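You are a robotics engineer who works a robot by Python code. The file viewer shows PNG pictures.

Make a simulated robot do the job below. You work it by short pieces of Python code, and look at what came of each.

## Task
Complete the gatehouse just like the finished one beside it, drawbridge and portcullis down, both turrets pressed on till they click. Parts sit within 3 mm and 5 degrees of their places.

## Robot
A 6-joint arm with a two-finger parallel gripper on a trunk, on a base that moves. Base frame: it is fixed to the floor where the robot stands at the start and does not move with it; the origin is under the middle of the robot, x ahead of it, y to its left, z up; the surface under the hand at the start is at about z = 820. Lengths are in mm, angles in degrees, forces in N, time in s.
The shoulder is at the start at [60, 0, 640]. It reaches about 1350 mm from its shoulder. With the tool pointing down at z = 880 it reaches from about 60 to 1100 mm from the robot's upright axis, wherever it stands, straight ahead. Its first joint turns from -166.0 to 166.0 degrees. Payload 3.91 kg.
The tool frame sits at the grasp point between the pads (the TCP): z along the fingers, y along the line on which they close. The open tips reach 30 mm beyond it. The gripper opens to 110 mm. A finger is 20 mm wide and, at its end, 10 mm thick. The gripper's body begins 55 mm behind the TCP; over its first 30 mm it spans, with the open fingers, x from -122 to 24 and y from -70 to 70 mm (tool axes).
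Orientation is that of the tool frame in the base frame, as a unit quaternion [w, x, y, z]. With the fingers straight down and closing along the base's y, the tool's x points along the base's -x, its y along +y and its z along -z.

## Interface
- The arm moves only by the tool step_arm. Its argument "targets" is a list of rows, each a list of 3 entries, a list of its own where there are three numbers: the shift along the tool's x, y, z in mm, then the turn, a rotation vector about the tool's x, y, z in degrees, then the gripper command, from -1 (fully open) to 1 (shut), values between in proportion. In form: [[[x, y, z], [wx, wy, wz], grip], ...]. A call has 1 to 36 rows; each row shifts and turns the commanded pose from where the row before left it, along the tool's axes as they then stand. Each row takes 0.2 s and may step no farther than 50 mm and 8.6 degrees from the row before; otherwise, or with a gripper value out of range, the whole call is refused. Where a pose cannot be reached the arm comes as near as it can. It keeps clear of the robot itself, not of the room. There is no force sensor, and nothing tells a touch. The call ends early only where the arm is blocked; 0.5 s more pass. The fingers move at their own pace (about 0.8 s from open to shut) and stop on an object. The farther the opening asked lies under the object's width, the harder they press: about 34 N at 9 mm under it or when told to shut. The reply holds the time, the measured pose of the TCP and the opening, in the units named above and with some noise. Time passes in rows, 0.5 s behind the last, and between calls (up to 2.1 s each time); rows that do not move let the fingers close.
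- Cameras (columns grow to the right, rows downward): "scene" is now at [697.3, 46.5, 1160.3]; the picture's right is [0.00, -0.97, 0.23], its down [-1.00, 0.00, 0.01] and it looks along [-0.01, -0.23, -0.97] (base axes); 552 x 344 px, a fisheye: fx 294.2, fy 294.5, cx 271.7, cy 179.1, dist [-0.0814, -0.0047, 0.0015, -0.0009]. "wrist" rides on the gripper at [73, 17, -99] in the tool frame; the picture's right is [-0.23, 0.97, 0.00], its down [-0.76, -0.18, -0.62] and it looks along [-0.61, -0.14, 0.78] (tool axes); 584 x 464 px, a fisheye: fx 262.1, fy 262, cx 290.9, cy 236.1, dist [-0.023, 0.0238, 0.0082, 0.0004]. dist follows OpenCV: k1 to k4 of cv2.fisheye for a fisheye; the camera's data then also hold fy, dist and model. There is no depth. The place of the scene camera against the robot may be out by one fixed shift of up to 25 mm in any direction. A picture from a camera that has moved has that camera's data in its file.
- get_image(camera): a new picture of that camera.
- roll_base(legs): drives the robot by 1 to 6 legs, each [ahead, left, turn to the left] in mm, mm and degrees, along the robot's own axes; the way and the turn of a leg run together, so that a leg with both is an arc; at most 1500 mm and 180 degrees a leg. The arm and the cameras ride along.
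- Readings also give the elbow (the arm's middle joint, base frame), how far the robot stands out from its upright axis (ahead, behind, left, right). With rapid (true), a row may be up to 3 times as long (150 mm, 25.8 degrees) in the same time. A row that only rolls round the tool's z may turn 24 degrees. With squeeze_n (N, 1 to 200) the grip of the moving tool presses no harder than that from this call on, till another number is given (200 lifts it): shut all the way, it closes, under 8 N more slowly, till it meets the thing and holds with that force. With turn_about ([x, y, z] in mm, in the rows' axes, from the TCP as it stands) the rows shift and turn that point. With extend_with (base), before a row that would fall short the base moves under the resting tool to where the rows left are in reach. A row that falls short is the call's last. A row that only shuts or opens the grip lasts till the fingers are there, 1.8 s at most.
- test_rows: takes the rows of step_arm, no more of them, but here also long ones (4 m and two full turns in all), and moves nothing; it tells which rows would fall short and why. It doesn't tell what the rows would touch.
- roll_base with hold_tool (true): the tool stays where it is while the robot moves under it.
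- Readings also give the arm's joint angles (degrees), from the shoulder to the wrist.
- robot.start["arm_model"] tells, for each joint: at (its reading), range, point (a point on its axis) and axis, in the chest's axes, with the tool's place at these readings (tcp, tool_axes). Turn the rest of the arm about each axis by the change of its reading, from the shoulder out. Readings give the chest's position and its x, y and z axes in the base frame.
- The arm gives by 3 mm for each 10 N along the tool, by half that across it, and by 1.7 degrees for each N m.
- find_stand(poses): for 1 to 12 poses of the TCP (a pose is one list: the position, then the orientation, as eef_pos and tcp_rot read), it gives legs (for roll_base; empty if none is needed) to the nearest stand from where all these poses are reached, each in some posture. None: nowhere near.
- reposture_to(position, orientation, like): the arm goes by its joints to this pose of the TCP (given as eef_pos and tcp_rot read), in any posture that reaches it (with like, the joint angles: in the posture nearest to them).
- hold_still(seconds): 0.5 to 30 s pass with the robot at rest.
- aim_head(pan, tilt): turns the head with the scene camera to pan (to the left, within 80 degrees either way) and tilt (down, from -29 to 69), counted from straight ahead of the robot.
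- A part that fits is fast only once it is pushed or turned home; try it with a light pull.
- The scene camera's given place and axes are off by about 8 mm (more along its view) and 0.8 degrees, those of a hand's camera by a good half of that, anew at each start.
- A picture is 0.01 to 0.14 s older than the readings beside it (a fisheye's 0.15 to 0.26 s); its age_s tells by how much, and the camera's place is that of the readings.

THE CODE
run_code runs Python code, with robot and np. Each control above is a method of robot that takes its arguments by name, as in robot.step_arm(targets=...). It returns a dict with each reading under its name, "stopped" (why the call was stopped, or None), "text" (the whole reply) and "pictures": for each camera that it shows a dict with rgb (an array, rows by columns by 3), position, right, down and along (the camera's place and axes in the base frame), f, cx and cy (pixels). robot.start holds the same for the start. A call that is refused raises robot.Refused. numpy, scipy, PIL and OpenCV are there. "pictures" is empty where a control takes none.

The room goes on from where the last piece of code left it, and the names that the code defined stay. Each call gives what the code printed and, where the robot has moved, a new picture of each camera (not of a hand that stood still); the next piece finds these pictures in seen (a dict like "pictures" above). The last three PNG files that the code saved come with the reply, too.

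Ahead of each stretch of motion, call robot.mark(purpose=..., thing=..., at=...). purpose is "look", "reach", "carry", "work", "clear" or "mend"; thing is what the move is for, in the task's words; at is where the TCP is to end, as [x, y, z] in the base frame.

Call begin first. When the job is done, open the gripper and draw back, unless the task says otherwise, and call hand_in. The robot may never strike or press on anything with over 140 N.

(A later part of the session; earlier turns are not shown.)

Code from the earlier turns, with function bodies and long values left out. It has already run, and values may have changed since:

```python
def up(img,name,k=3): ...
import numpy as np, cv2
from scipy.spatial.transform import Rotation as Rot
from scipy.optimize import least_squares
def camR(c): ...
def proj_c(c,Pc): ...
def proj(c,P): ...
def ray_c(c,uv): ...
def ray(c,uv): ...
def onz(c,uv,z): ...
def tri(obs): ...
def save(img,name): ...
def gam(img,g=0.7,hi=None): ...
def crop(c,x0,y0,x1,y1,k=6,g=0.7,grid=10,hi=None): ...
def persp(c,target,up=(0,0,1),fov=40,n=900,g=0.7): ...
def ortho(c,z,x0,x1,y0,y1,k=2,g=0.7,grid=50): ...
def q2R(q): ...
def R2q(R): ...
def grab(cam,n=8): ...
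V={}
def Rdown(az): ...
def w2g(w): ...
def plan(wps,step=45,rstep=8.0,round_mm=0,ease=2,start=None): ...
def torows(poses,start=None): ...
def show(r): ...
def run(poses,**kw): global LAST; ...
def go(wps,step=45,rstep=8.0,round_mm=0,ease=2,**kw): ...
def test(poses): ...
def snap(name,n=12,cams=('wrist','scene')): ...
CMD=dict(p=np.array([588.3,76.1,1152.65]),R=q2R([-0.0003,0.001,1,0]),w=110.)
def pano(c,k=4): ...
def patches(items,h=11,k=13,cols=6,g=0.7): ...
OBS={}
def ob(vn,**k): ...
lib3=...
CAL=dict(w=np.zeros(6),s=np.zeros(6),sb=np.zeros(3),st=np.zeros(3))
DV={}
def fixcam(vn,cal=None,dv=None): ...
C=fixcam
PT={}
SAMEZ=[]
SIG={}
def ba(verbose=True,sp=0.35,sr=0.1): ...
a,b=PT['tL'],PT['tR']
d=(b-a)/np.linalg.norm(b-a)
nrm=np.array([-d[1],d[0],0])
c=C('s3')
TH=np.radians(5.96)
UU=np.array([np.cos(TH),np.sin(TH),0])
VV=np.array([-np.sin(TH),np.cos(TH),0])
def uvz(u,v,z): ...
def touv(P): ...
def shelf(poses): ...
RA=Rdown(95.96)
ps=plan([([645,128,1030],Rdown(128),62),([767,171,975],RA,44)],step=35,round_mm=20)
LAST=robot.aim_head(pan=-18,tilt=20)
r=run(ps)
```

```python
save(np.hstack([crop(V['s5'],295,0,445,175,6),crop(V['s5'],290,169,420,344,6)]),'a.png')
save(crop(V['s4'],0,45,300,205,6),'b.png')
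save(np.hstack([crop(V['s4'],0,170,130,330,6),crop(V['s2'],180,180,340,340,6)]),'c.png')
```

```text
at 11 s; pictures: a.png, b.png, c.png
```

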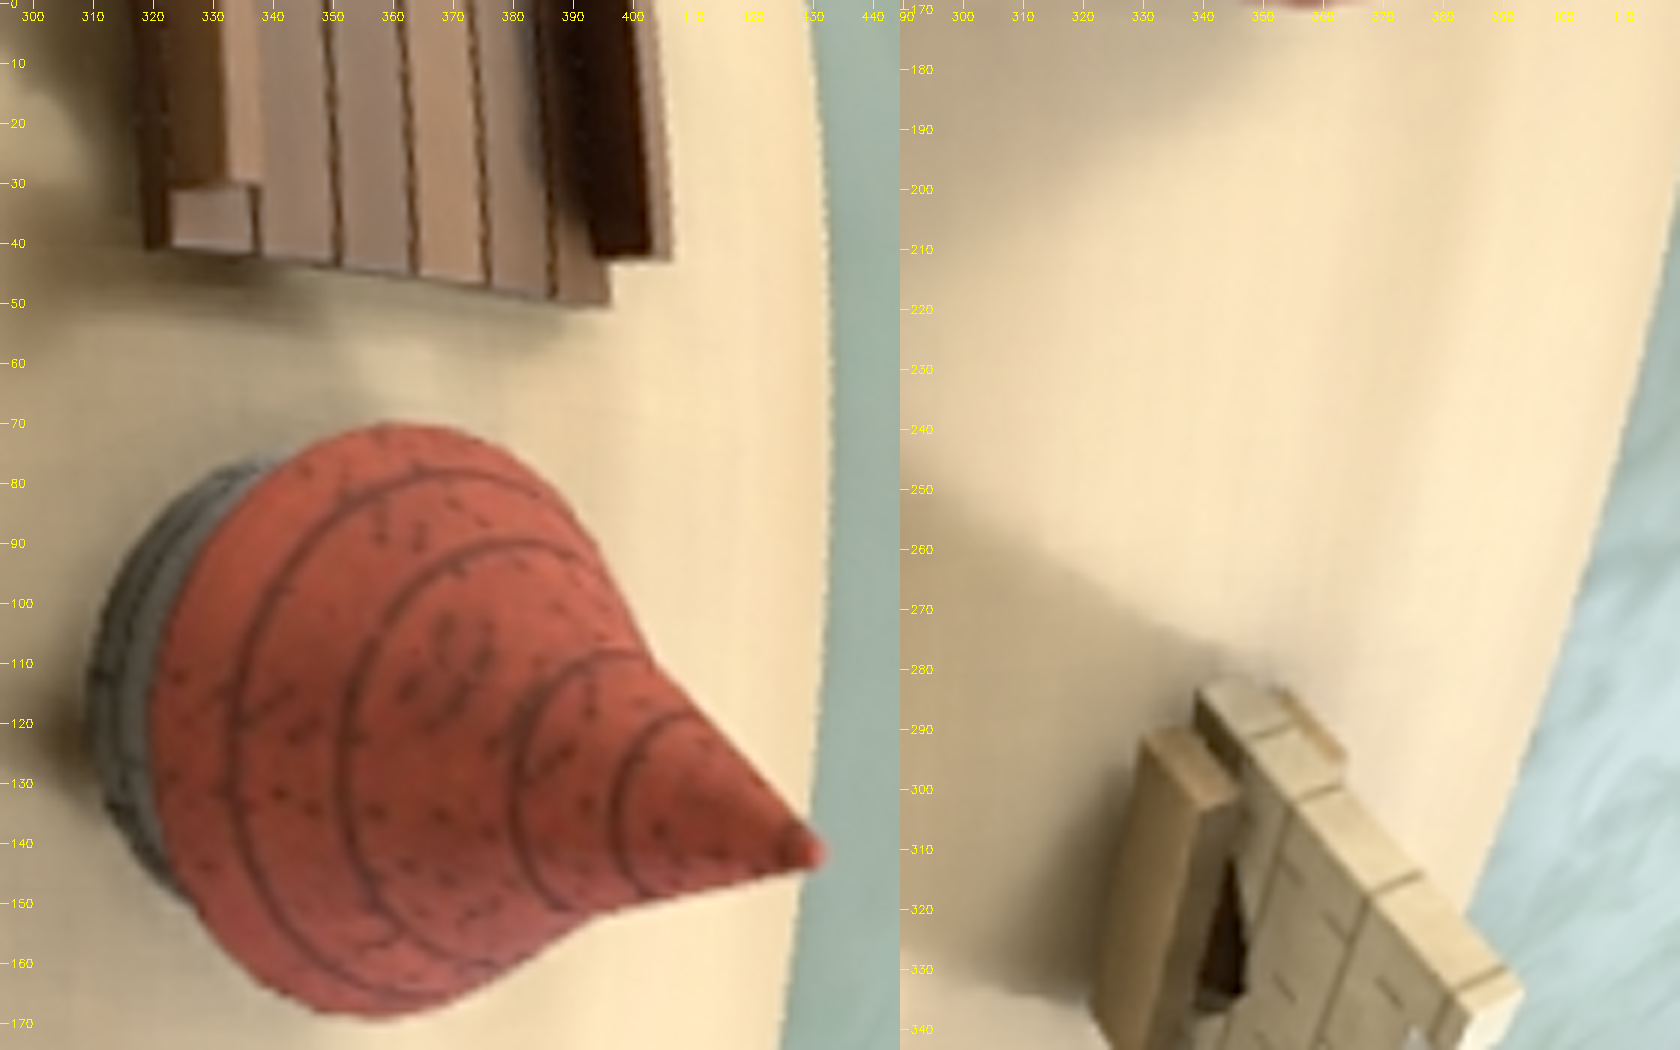

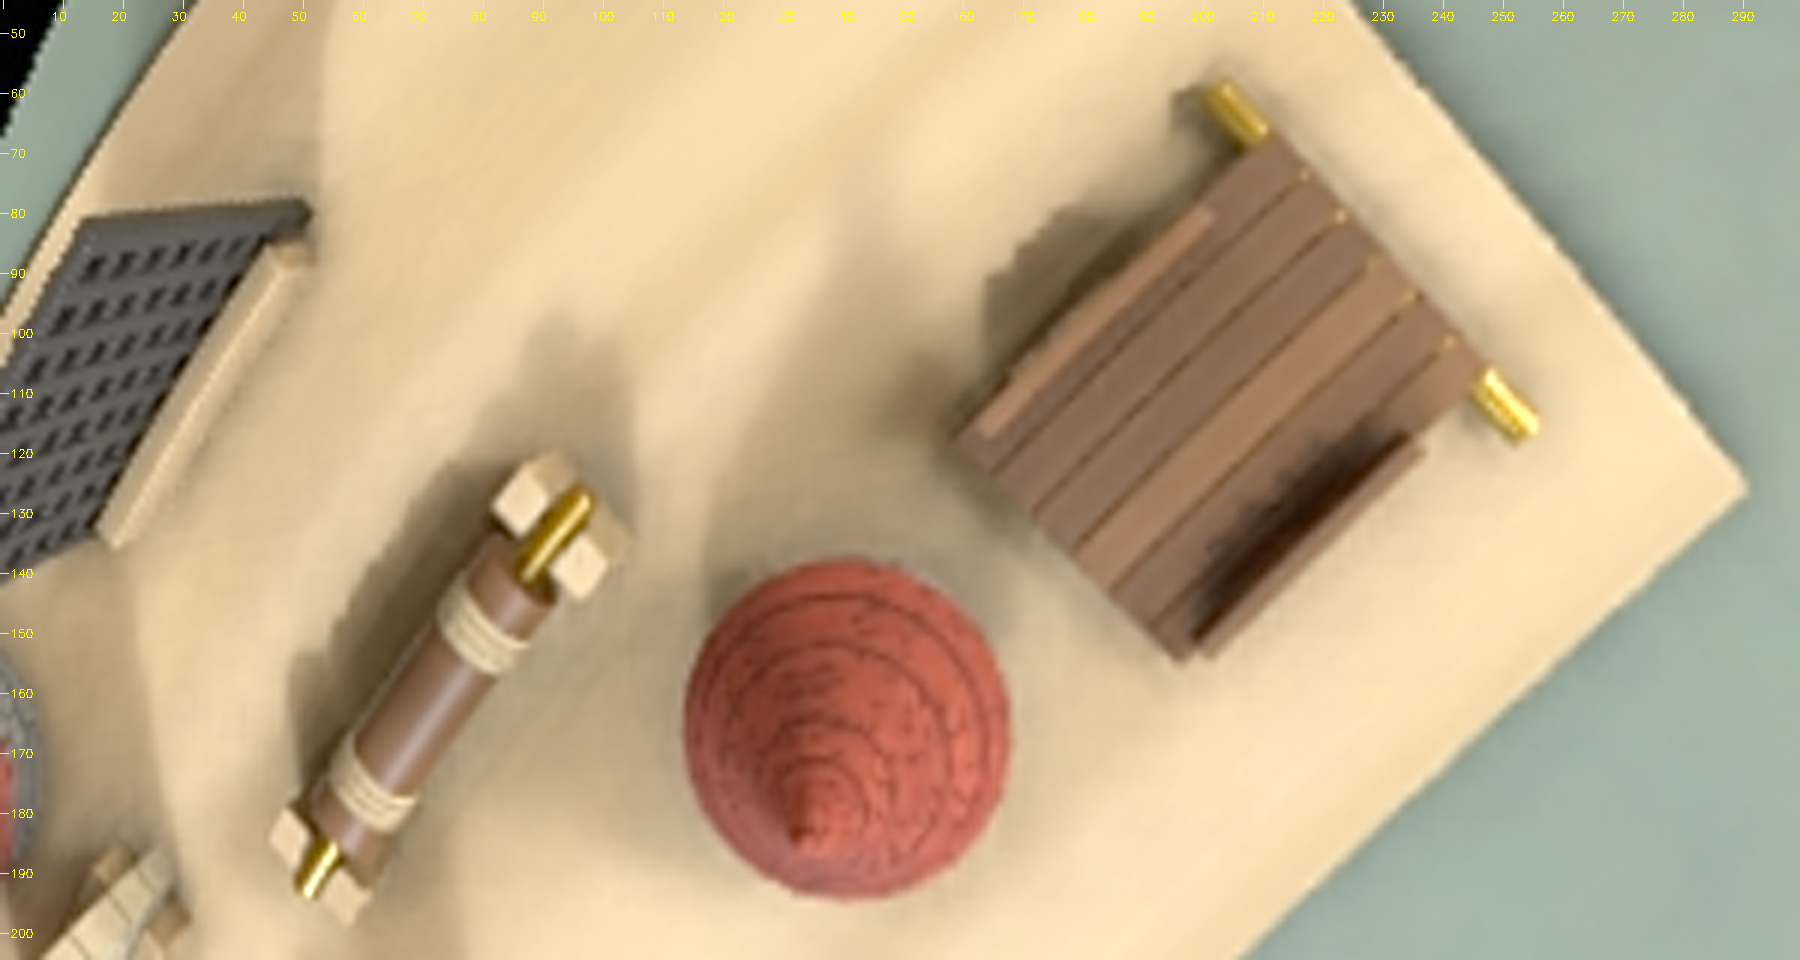

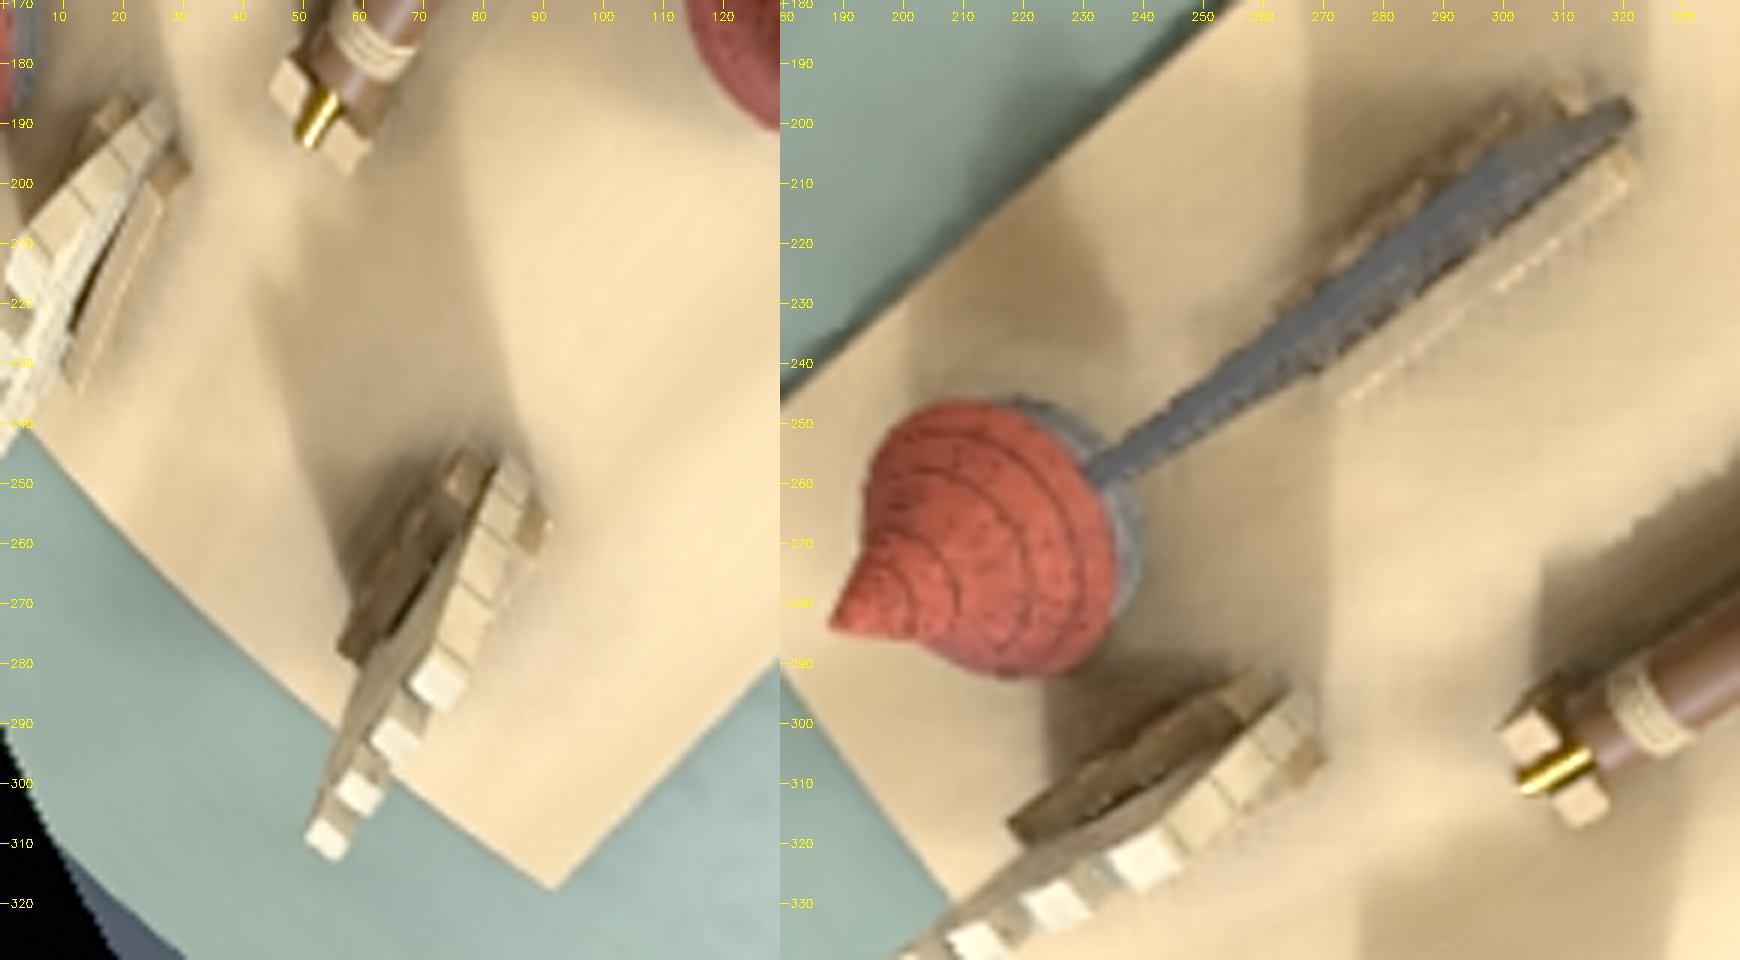

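```python
ob('s0',cRF=(121.9,174.5),cRN=(123.2,188.9),cLF=(66.2,182.3),cLN=(67.8,195.4),pTL=(42,106))
ob('s1',cRF=(361.5,174.1),cRN=(363.1,189.1),cLF=(291.9,181.1),cLN=(293.5,195.5),A1=(234.7,163.5),A2=(217.7,165.5),A3=(201.3,167.9),A4=(185.9,170.3),B1=(245.7,263.7),B2=(227.9,262.9),B3=(211.3,262.1),B4=(196.1,261.1),pTL=(267,100.5),pTR=(343.7,87.5),tur2=(377,245.5))
ob('w5',cLF=(207.6,135.2),cLN=(194.5,140.5),cRN=(221.2,204.5),A4=(173.2,13.7),A3=(181.2,39.7),A2=(189.5,65.7),A1=(198.8,91.5),B4=(71.8,74.8),B3=(81.3,96),B2=(90.7,117.5),B1=(100.3,138.3),pTR=(305.1,223.2),pTL=(283.1,137.4),tur2=(172.5,249.8),tur1=(270.7,38.2),b3=(63.2,63),b2=(187.6,290.6))
ob('s5',cRF=(243.5,149.7),cRN=(275.1,147.0),cLF=(248.7,280.9),cLN=(273.8,276.6),pTR=(35.8,245.5),pBR=(97.8,160.5),tur2=(431.8,141.8))
ob('s4',cRF=(86.5,128.3),cRN=(96.2,139.2),cLF=(47.7,184.5),cLN=(57,194.2),B1=(72.5,283.3),B2=(65.7,292.8),B3=(59.5,301.5),B4=(54,309.2),pBR=(50.3,79),tur2=(132.3,185),b2=(291,125.7),b3=(91.7,317.8),dbF=(201.7,59.2),dbN=(254.5,116.8))
ob('w0',cRF=(334.3,166.3),cRN=(331.7,158.2),cLF=(375.8,155.2),cLN=(374.5,147.2),B1=(402,112.2),B2=(414.5,109.2),B3=(426.5,107),B4=(438.2,105),A2=(421.5,169),A3=(432.5,166.3),A4=(443.2,164))
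ob('w2',cRF=(324.5,135.5),cRN=(316.5,129.2),cLF=(359,97.5),cLN=(351.7,90.5))
ob('s2',cLF=(303.7,301.7),cLN=(312.6,313),A1=(240.3,322.8),A2=(225.8,330.2),pTL=(231.5,258.8),pBR=(320.8,197))
SIG.update(pTL=.6,pTR=.6,pBR=.7,tur1=.6,tur2=.6,winL=.7,winR=.7)
for n in('cRF','cRN','cLF','cLN'): SIG[n]=.3
SAMEZ+= [(['cRF','cRN','cLF','cLN'],.15),(['A1','A2','A3','A4','B1','B2','B3','B4'],.3),(['pTL','pTR'],.3),(['tur1','tur2'],.4)]
ba()
def tproj(vn,P): c=C(vn); return proj(c,c['tcp']+np.asarray(P,float)@c['Rt'].T)
it=[]
for vn in('w0','w2','w5'):
    w=V[vn]['gw']/2
    for nm,P in(('L+',(10,-w,30)),('L-',(-10,-w,30)),('Lo',(10,-w-10,30)),('R+',(10,w,30)),('R-',(-10,w,30)),('Ro',(10,w+10,30))): it.append((vn,nm,tproj(vn,P)))
save(patches(it,h=16,k=9),'a.png')
```

```text
chi2 169.5 dof 256
w [-1.71 -0.65 -1.6  -0.1  -0.49 -0.02] +- [0.85 2.27 2.86 0.12 0.12 0.1 ]
s [ 1.57 -1.59  7.19 -0.07 -0.14 -0.11] +- [0.71 1.51 0.75 0.09 0.11 0.08]
sb [ -1.9  -10.92  -3.2 ] +- [0.74 0.77 8.65]
st [-0.08 -1.65  4.3 ] +- [1.66 0.87 8.64]
A1 [707.3 237.4 894.5] [0.8 1.2 3.6] {}
A2 [705.2 257.3 894.5] [0.8 1.3 3.6] {}
A3 [703.3 277.4 894.4] [0.8 1.4 3.6] {}
A4 [701.5 297.6 894.4] [0.8 1.4 3.6] {}
B1 [608.3 227.  894.6] [0.9 1.1 3.6] {}
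B2 [606.1 247.2 894.5] [1.  1.2 3.6] {}
B3 [604.1 267.5 894.5] [1.  1.3 3.6] {}
B4 [602.1 287.5 894.6] [1.  1.4 3.6] {}
Lof [ 763.6 -393.1  947.6] [1.2 2.6 3.8] {}
Lofb [ 762.9 -393.8  850.4] [1.2 3.2 4.5] {}
Lor [ 819.7 -388.   947.5] [1.4 2.6 3.8] {}
Rof [ 780.7 -554.6  947.5] [1.4 3.9 3.8] {}
Ror [ 837.4 -548.4  947.6] [1.7 3.9 3.9] {}
b1 [838.6  -9.9 830.9] [0.9 0.8 3.7] {}
b2 [570.6 -37.2 830.8] [0.9 0.8 3.7] {'w0': [0.2, 0.8]}
b3 [533.1 320.2 830.9] [1.2 1.6 3.7] {}
b4 [801.6 348.7 830.8] [0.9 1.9 3.7] {}
bsLf [ 675.  -386.9  822.5] [1.  2.3 4. ] {}
bsLr [ 831.6 -369.9  822.6] [1.4 2.3 4. ] {}
cLF [689.3 192.9 849.5] [0.7 1.  3.6] {}
cLN [674.7 191.2 849.6] [0.8 1.  3.6] {}
cRF [697.  119.3 849.6] [0.7 0.8 3.6] {}
cRN [682.3 117.7 849.6] [0.7 0.8 3.6] {}
dbF [677.5  -1.  834.8] [0.7 0.7 3.7] {'w2': [-0.1, 0.8]}
dbN [601.7 -10.2 835. ] [0.9 0.7 3.7] {'w2': [-0.9, -0.0]}
gLf [ 676.5 -389.3  846.2] [1.  2.4 4. ] {}
gLr [ 695.6 -387.3  846.3] [1.  2.5 4. ] {}
gRf [ 698.2 -581.7  846.2] [1.3 3.7 4. ] {}
gRr [ 716.7 -578.2  846.2] [1.2 3.7 4. ] {}
mtF [ 817.2 -134.8 1016.5] [1.4 1.5 3.7] {}
mtN [ 706.3 -150.8 1016.2] [0.9 1.2 3.6] {'s0': [-0.0, -0.9]}
pBR [769.1 129.1 831.4] [1.  1.1 4.5] {}
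pTL [761.9 197.3 912.7] [0.7 1.  3.5] {}
pTR [769.  129.1 913. ] [0.7 0.9 3.5] {}
pegL [ 792.9 -414.6  953.7] [1.3 3.1 3.9] {}
pegR [ 804.9 -525.3  953.7] [1.5 4.1 3.9] {}
tL [871.8 525.3 822.4] [1.5 3.5 4. ] {}
tR [1006.6 -756.9  822.4] [2.7 5.1 4. ] {}
tRN [ 495.2 -820.9  822.3] [1.7 5.2 4. ] {}
tur1 [762.2 263.6 898.7] [0.8 1.3 3.6] {}
tur2 [635.7 101.2 898.6] [0.9 0.8 3.6] {'w5': [0.1, 1.3]}
winL [681.3 199.4 847.7] [0.8 1.2 3.8] {'w2': [0.9, -0.3]}
winR [690.1 110.6 847.6] [0.8 0.9 3.8] {}
s0 [ 0.2   0.21  0.13  0.02  0.04 -0.03]
s1 [-0.2  -0.14 -0.33 -0.07  0.04 -0.03]
s2 [ 0.38  0.12  0.19  0.07 -0.1  -0.03]
s3 [-0.27  0.09 -0.04  0.04  0.06  0.09]
s4 [-0.15 -0.31  0.2  -0.08  0.11 -0.  ]
s5 [ 0.04  0.03 -0.15  0.01 -0.02  0.02]
w0 [-0.24 -0.12 -0.19 -0.11  0.1   0.03]
w2 [ 0.41  0.04  0.1   0.02 -0.2  -0.04]
w5 [-0.17  0.08  0.09  0.04  0.04 -0.  ]
at 11 s; pictures: a.png
```

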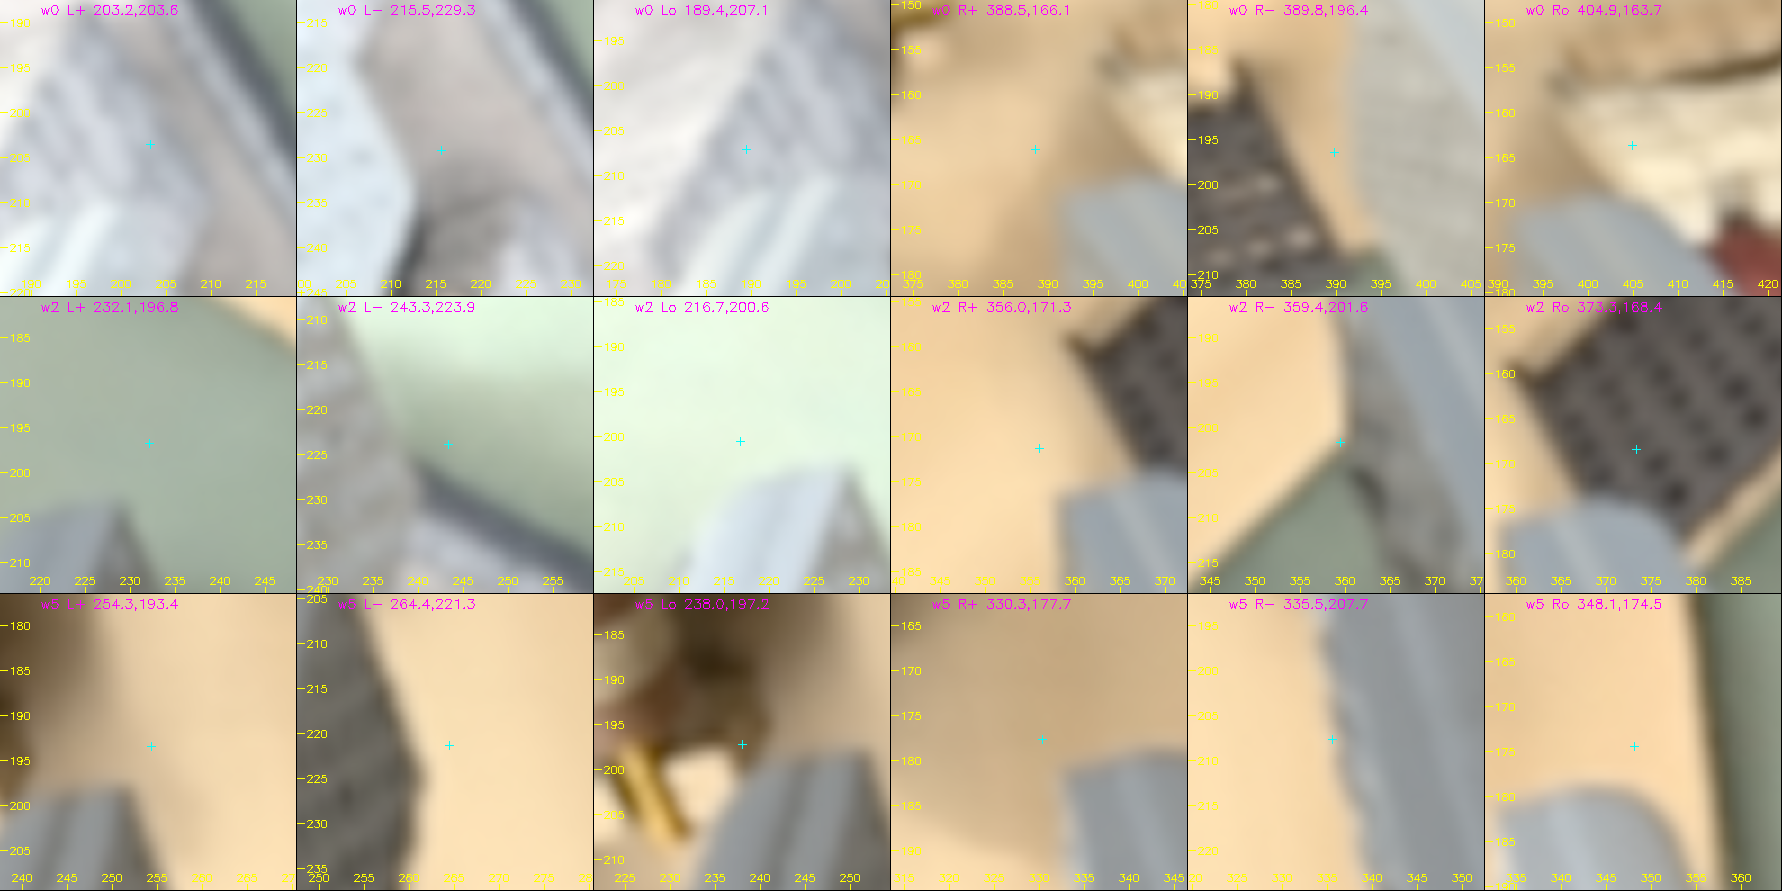

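```python
robot.mark(purpose="look",thing="portcullis",at=[767,171,975])
LAST=robot.aim_head(pan=-6,tilt=20); show(LAST)
robot.mark(purpose="reach",thing="portcullis",at=[765.5,163.2,912])
r=go([([765.6,163.6,945],RA,30),([765.6,163.6,911],RA,22)],step=22,round_mm=6)
snap('6')
save(np.hstack([crop(V['s6'],140,60,380,344,3,grid=20),crop(V['w6'],200,40,400,324,3,grid=20)]),'a.png')
```

```text
t 11.8 pos [766.6 169.8 977.1] err [-0.4 -1.2  2.1] rot err [0.15 0.33 0.04] w 43.4 J [-13.5, 12.6, 0.0, 84.6, 0.1, 82.8, 97.5] stopped None
t 13.5 pos [764.9 162.8 913.6] err [-0.7 -0.8  2.6] rot err [0.   0.   0.12] w 22.1 J [-13.0, 12.8, 0.0, 91.1, 0.0, 75.8, 97.0] stopped None
at 14 s; pictures: scene, wrist, a.png
```

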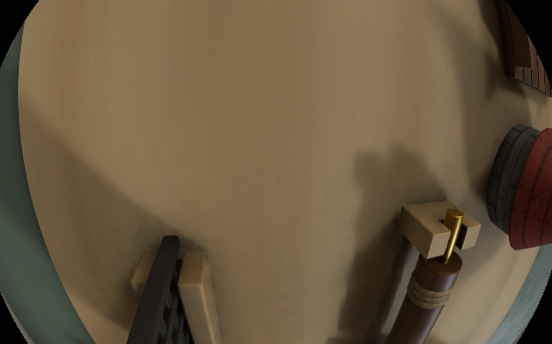

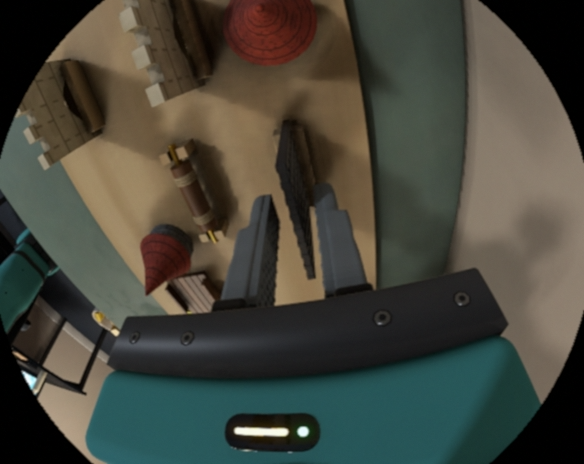

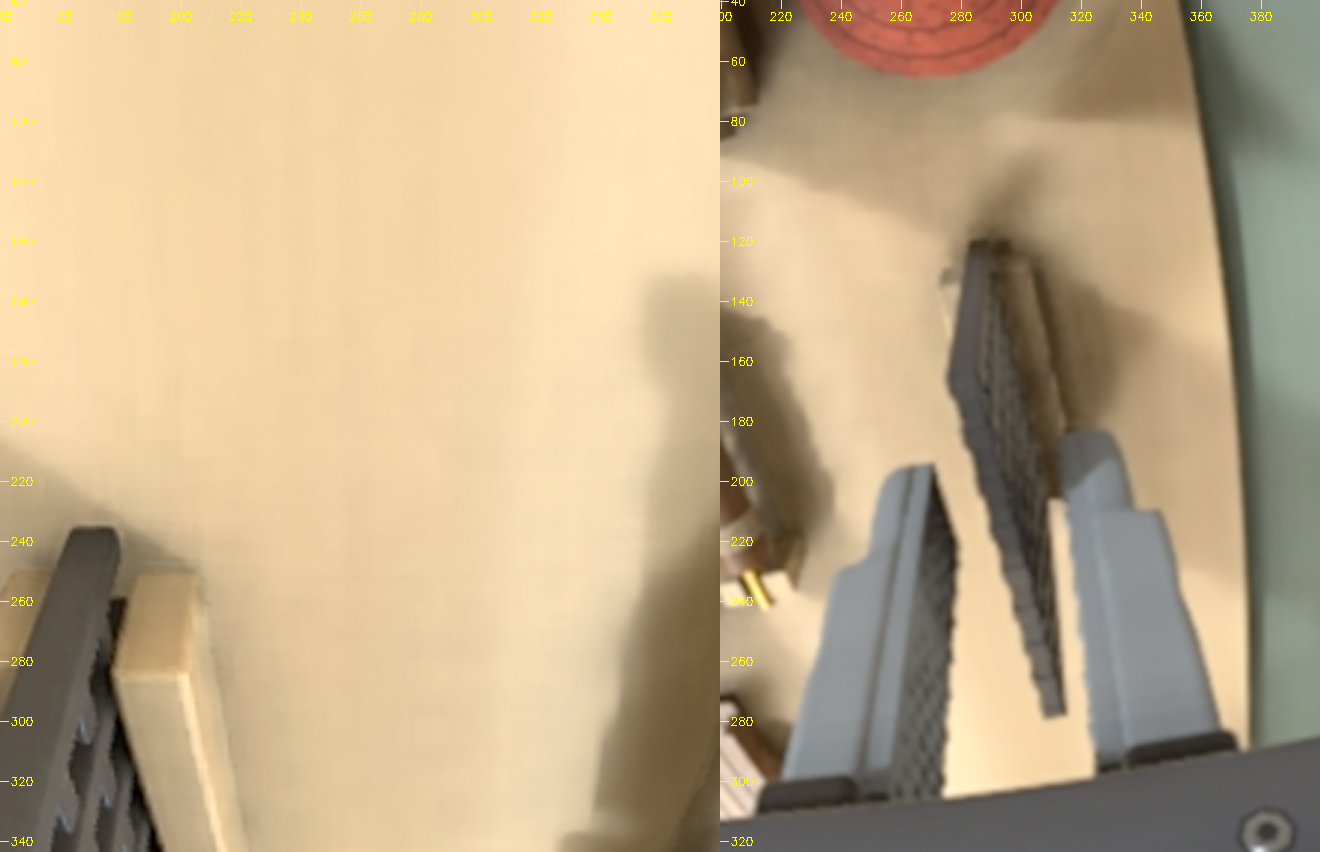

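```python
for k in V:
    if k[0]=='s':
        c=C(k); print(k,c['head'],np.round(c['Rt'].T@(c['position']-c['tcp']),1),np.round(c['Rt'].T@c['along'],3))
it=[]
for vn in('s6','w6'):
    for n in('pBR','pTL','pTR','cRF','cRN','cLF','cLN','tur2','tur1','A1','A2','A3','B1','B2'):
        uv=proj(C(vn),PT[n])
        if 0<uv[0]<V[vn]['rgb'].shape[1] and 0<uv[1]<V[vn]['rgb'].shape[0]: it.append((vn,n,uv))
w=V['w6']['gw']/2+1.5
for nm,P in(('L+',(10,-w,30)),('L-',(-10,-w,30)),('R+',(10,w,30))): it.append(('w6',nm,tproj('w6',P)))
save(patches(it,h=16,k=9),'a.png')
```

```text
s0 [-13.4, 0.8] [-109.1  -44.8    6.4] [ 0.016 -0.23   0.973]
s1 [19.9, 0.8] [-108.5   31.1    3.4] [0.016 0.341 0.94 ]
s2 [19.9, 0.8] [-115.    31.8    3.3] [0.016 0.345 0.938]
s3 [-72.1, -24.9] [-169.6 -116.7  -90.4] [-0.421 -0.863  0.281]
s4 [-18.0, 19.9] [-69.7 -55.5   4.1] [ 0.343 -0.291  0.893]
s5 [-18.0, 20.0] [-75.  -47.4   4.5] [ 0.341 -0.287  0.895]
s6 [-6.1, 20.0] [-75.8 -20.2  11.9] [ 0.342 -0.097  0.935]
at 14 s; pictures: a.png
```

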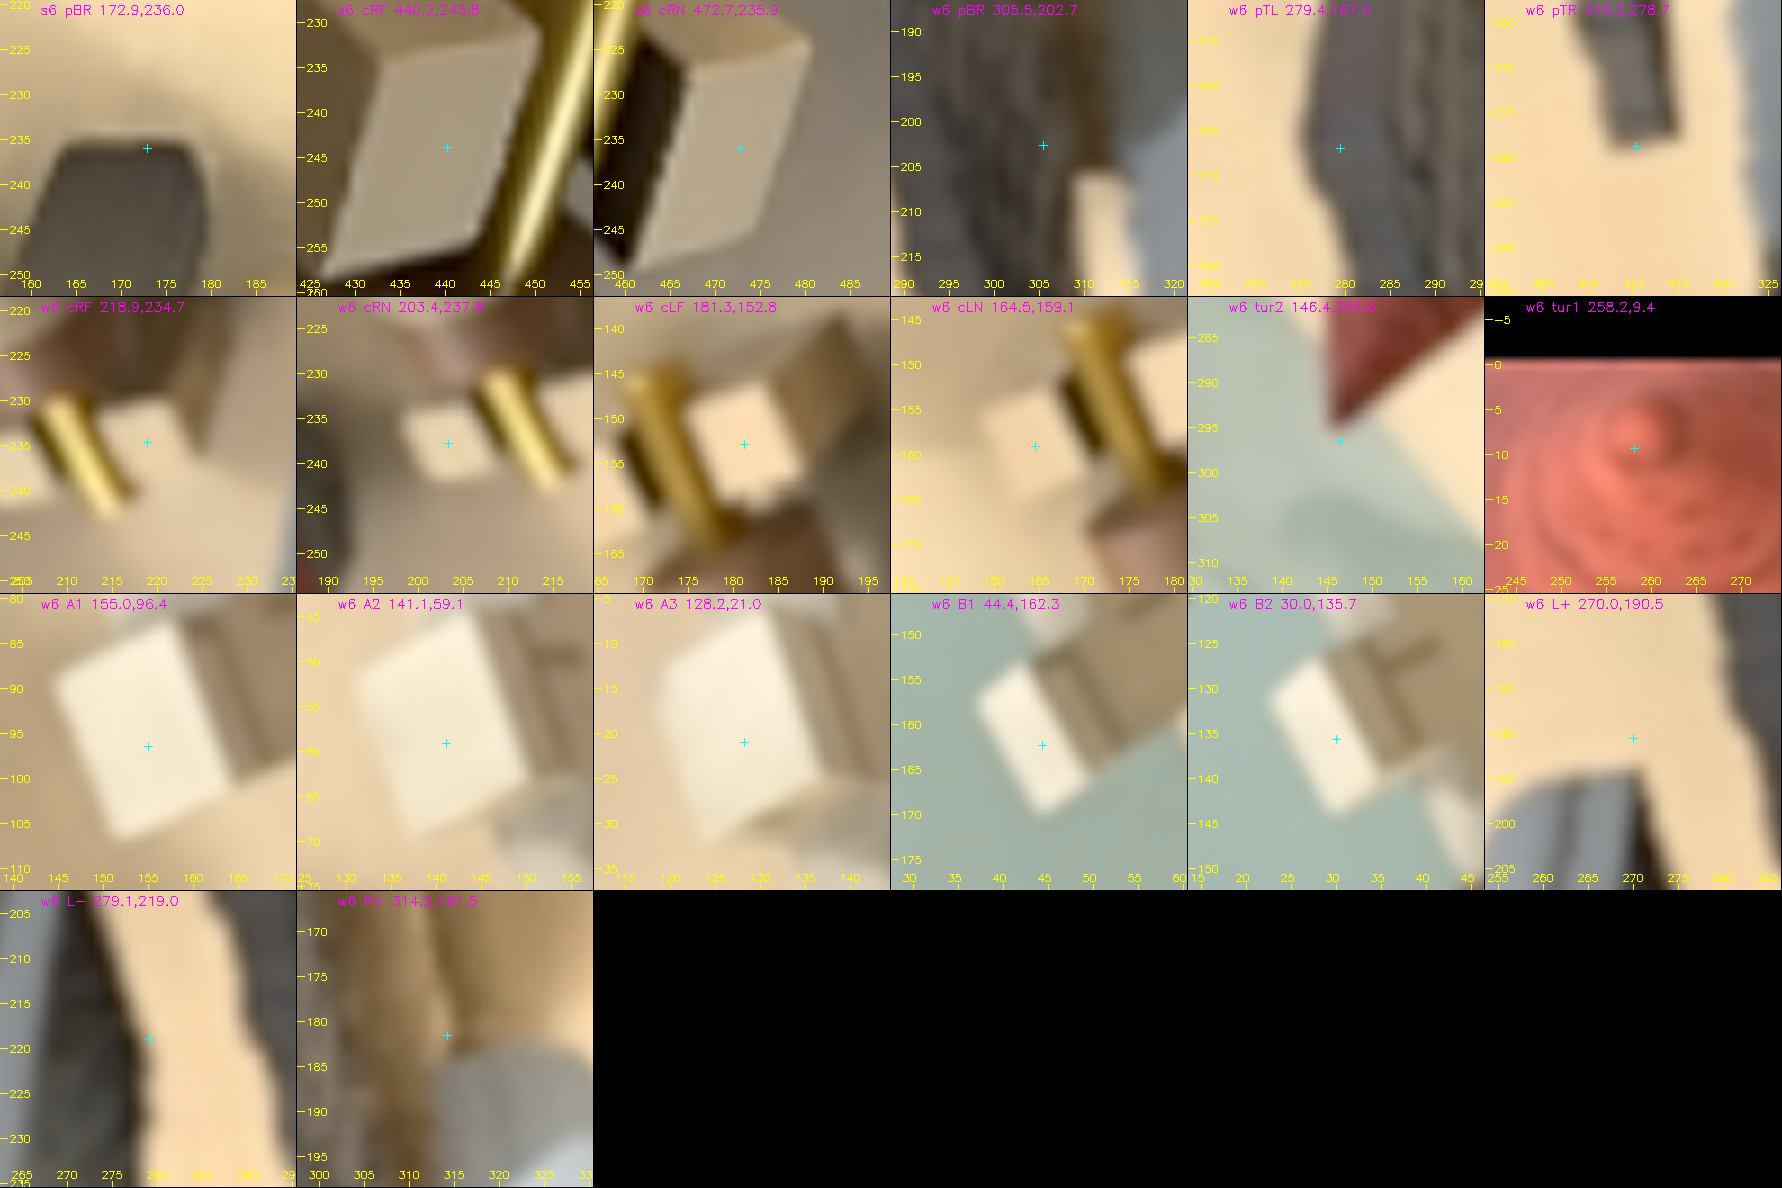

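```python
ob('w6',pTL=(279.6,167.3),pTR=(310.8,278.4),cRF=(218.4,234.5),cRN=(203.2,237.6),cLF=(181,152.6),cLN=(164.5,158.3),tur2=(145.5,295.2),tur1=(258.2,8.2),A1=(154.3,94.8),A2=(140.4,57.3),A3=(127.7,19.2),B1=(43.8,161.5),B2=(29.3,135.3))
ob('s6',cRF=(438.3,244.8),cRN=(470.7,236.5),pBR=(170.8,235.5))
def grip(w,**kw):
    global LAST
    LAST=robot.step_arm(targets=[[[0,0,0],[0,0,0],w2g(w)]],**kw); CMD['w']=w; show(LAST); return LAST
robot.mark(purpose="reach",thing="portcullis",at=[765.5,163.2,913])
grip(0)
snap('7')
robot.mark(purpose="carry",thing="portcullis",at=uvz(746,-551,1040).tolist())
p=CMD['p']
ps=plan([(p+[0,0,55],RA,0),(uvz(720,20,1030),RA,0),(uvz(610,-120,1036),RA,0),(uvz(608,-330,1036),RA,0),(uvz(630,-420,1036),RA,0)],step=45,round_mm=18,ease=3)
print(len(ps),shelf(ps)); print(np.round([touv(q[0]) for q in ps]).tolist()); test(ps)
save(np.hstack([crop(V['s7'],140,160,300,344,5,grid=20),crop(V['w7'],230,110,370,294,5,grid=20)]),'a.png')
```

```text
t 14.1 pos [765.1 163.3 914.1] err [-0.5 -0.3  3.1] rot err [-0.08 -0.09  0.04] w 4.4 J [-13.1, 12.8, 0.0, 91.0, -0.1, 75.9, 97.1] stopped None
18 76.3
[[778.0, 83.0, 922.0], [778.0, 83.0, 943.0], [771.0, 76.0, 970.0], [750.0, 52.0, 997.0], [726.0, 27.0, 1021.0], [701.0, -4.0, 1031.0], [675.0, -38.0, 1032.0], [648.0, -71.0, 1034.0], [622.0, -105.0, 1035.0], [610.0, -144.0, 1036.0], [609.0, -187.0, 1036.0], [609.0, -230.0, 1036.0], [609.0, -273.0, 1036.0], [609.0, -315.0, 1036.0], [615.0, -358.0, 1036.0], [622.0, -389.0, 1036.0], [627.0, -410.0, 1036.0], [630.0, -420.0, 1036.0]]
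every row is in reach
at 14 s; pictures: scene, wrist, a.png
```

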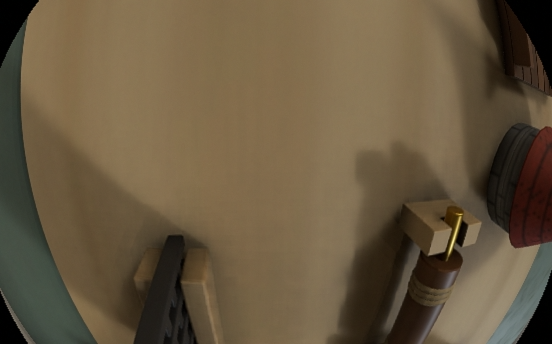

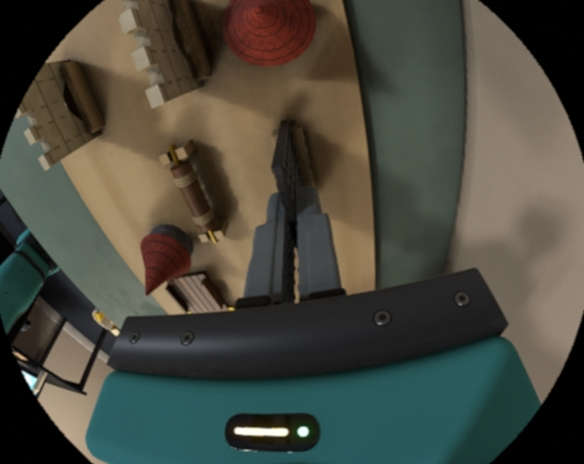

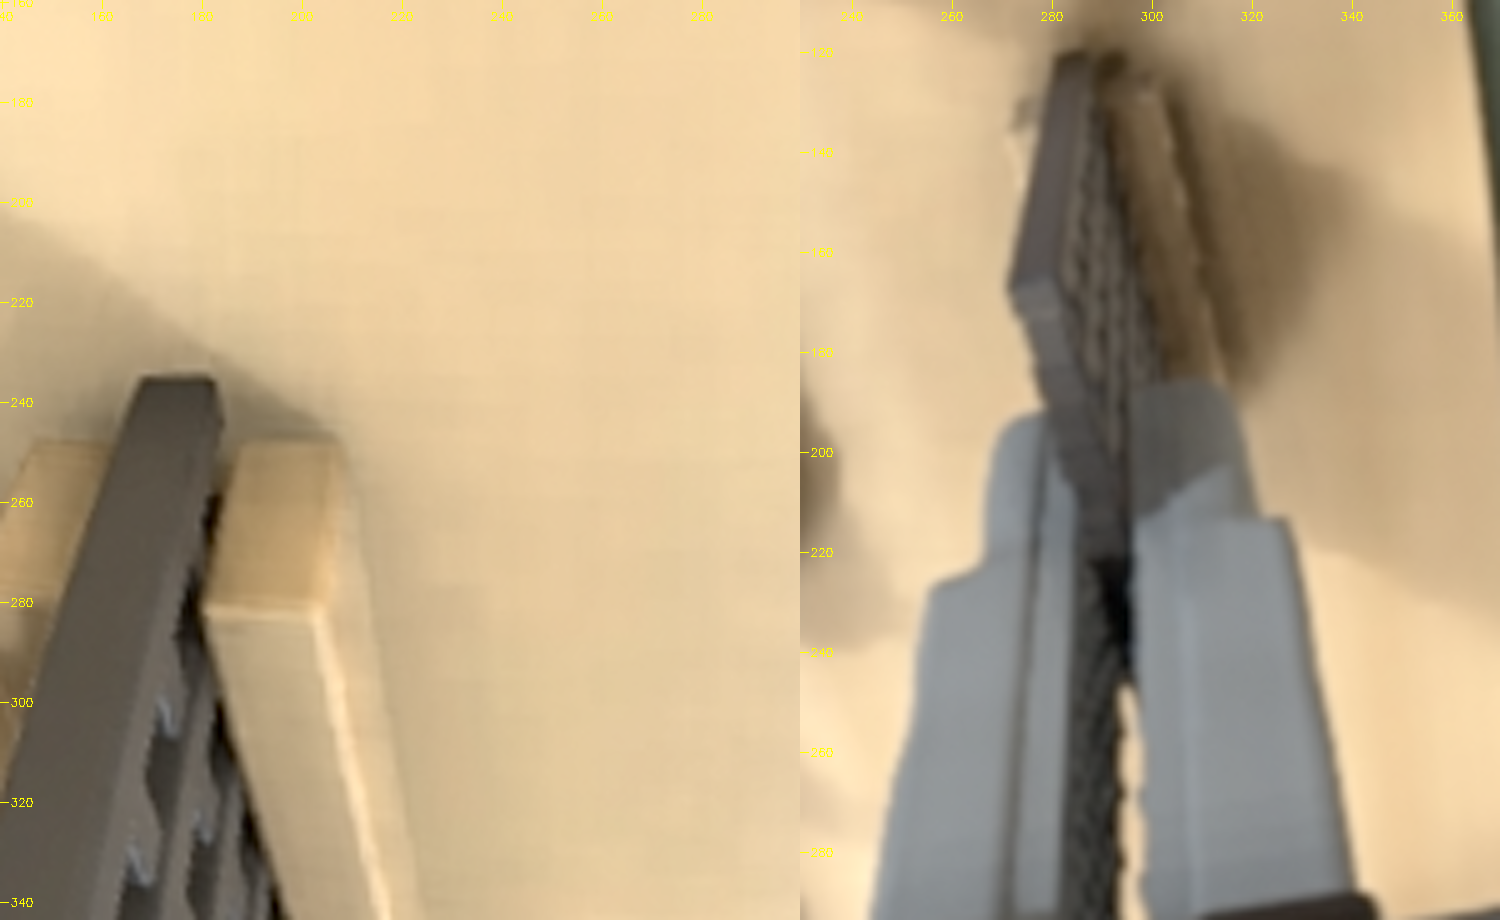

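```python
r=run(ps); snap('8')
save(crop(V['w8'],150,60,450,330,4,grid=20),'a.png'); save(crop(V['s8'],0,0,400,344,4,grid=20),'b.png')
```

```text
t 18.9 pos [ 670.1 -352.5 1036.4] err [-0.1 -0.2  0.4] rot err [0.   0.   0.12] w 4.4 J [30.1, 10.3, 0.0, 81.4, 0.0, 88.1, 53.9] stopped None
at 19 s; pictures: scene, wrist, a.png, b.png
```

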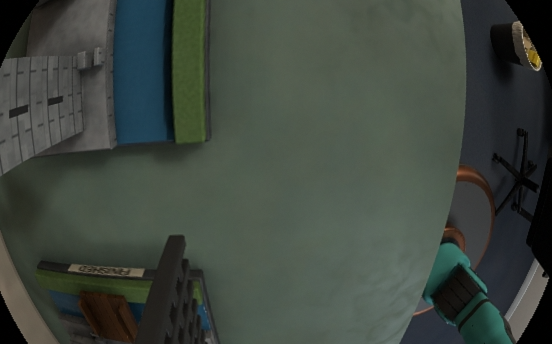

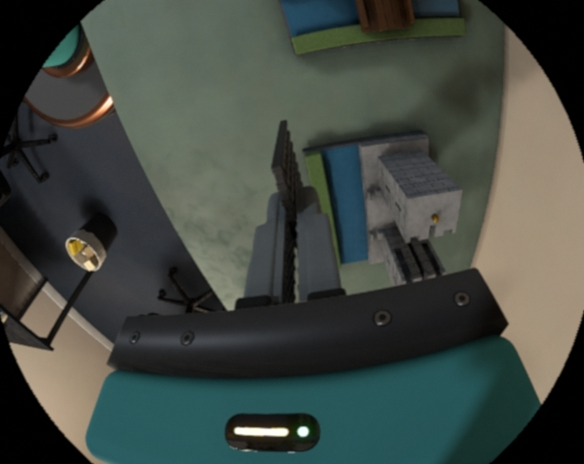

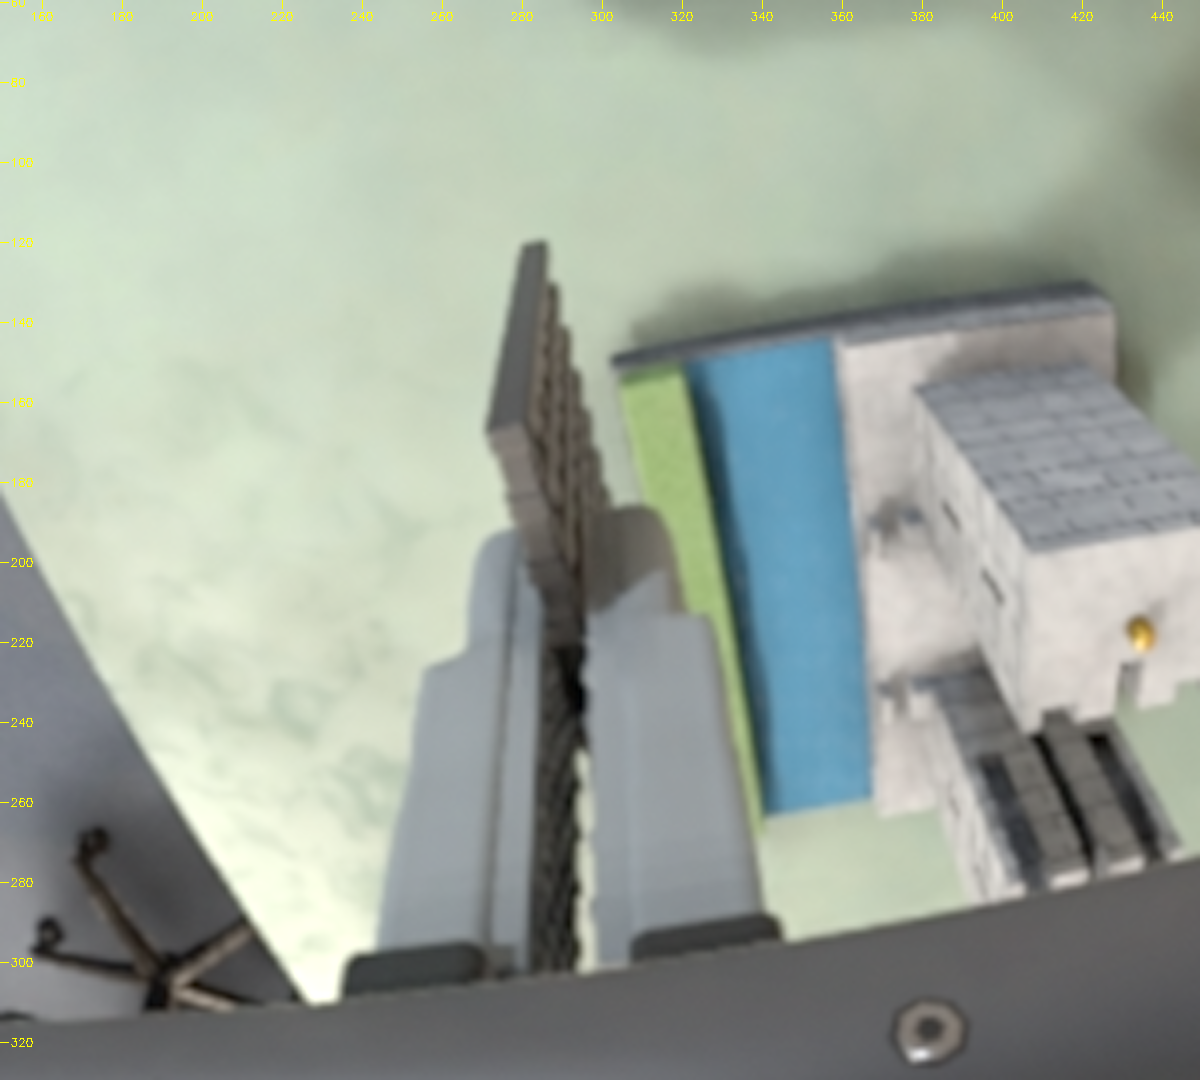

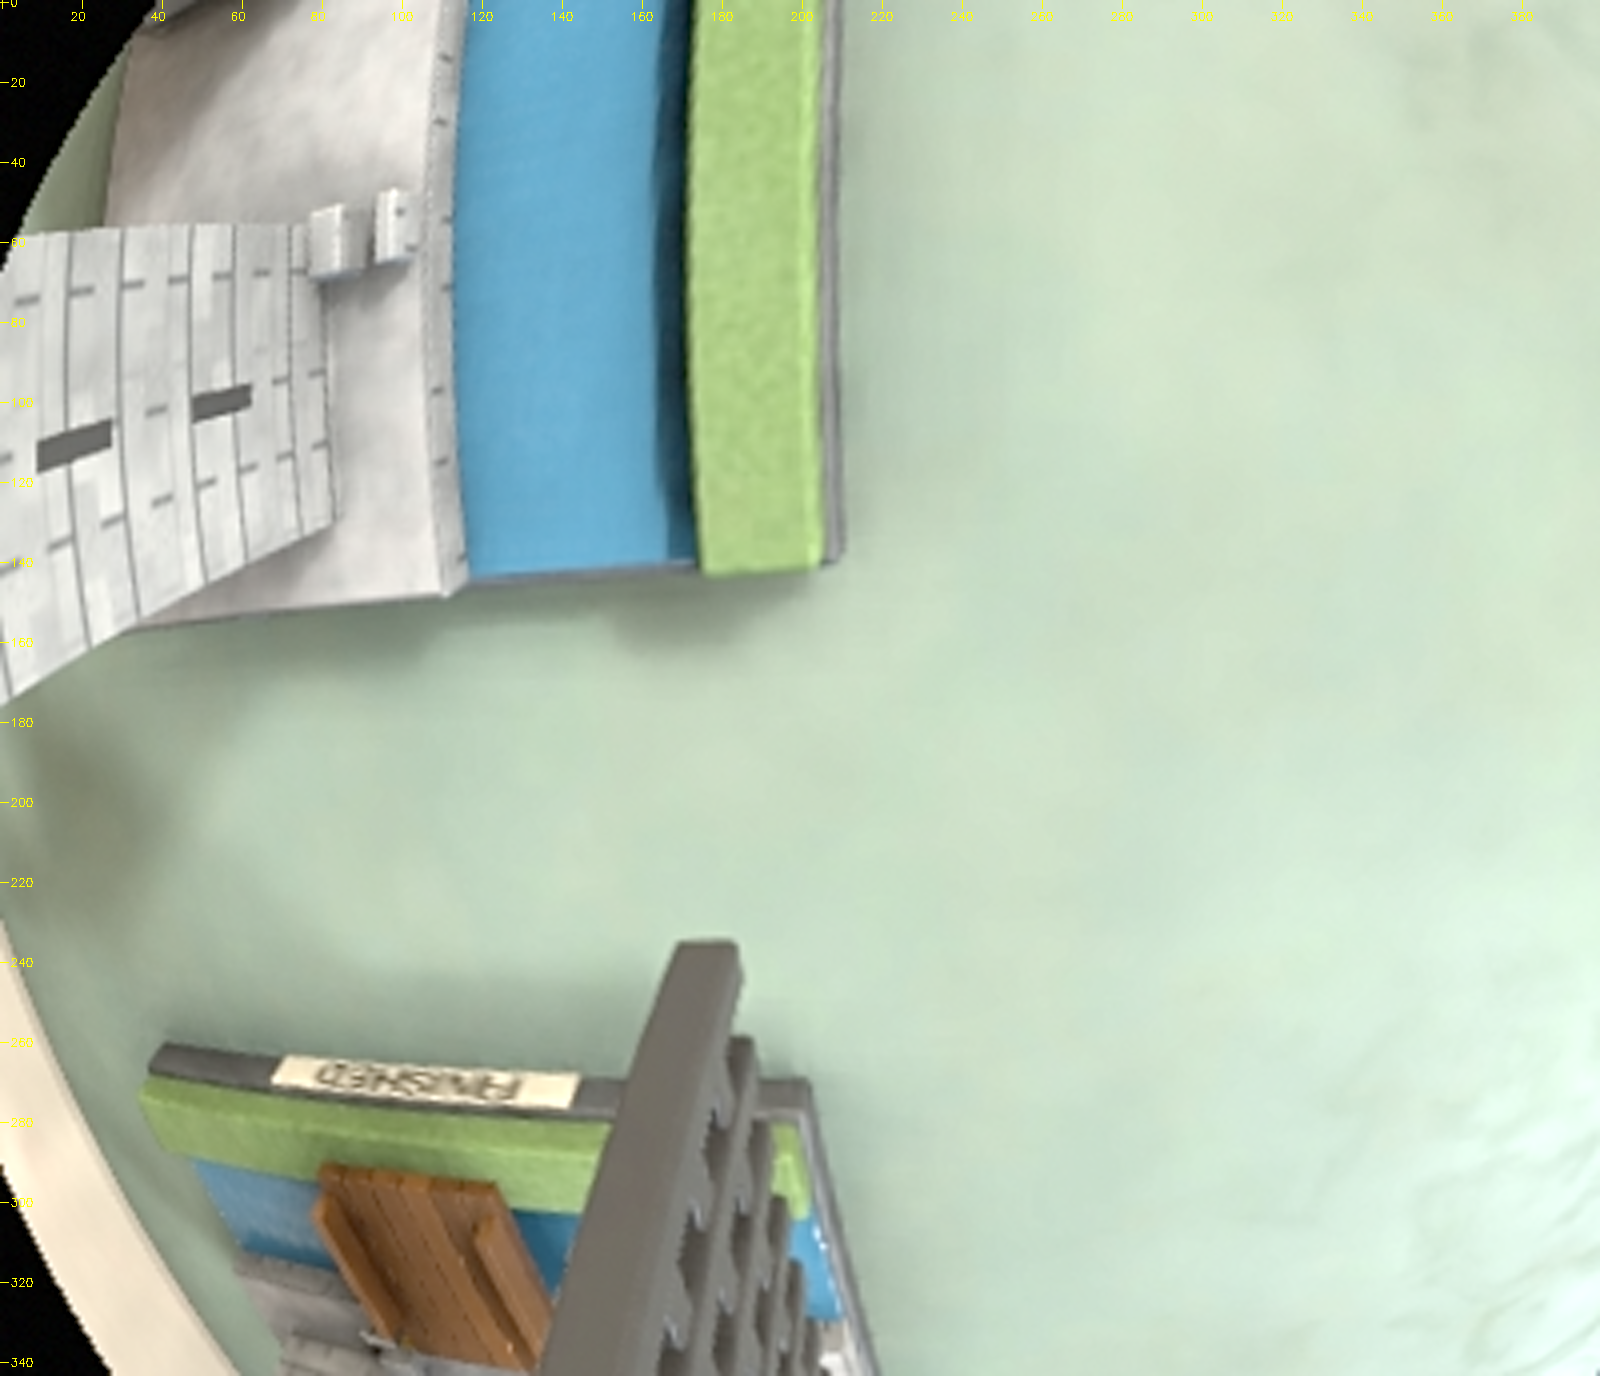

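```python
robot.mark(purpose="look",thing="finished gatehouse",at=CMD['p'].tolist())
LAST=robot.aim_head(pan=-4,tilt=31); show(LAST); snap('9')
save(crop(V['s9'],0,0,300,344,4,grid=20),'a.png')
save(crop(V['w8'],290,120,480,300,8),'b.png')
save(persp(C('s9'),uvz(743,-240,890),fov=50),'c.png')
```

```text
t 20.0 pos [ 670.1 -352.6 1036.3] err [-0.1 -0.3  0.3] rot err [0.   0.   0.12] w 4.4 J [30.1, 10.3, 0.0, 81.4, 0.0, 88.1, 53.8] stopped None
at 20 s; pictures: scene, wrist, a.png, b.png, c.png
```

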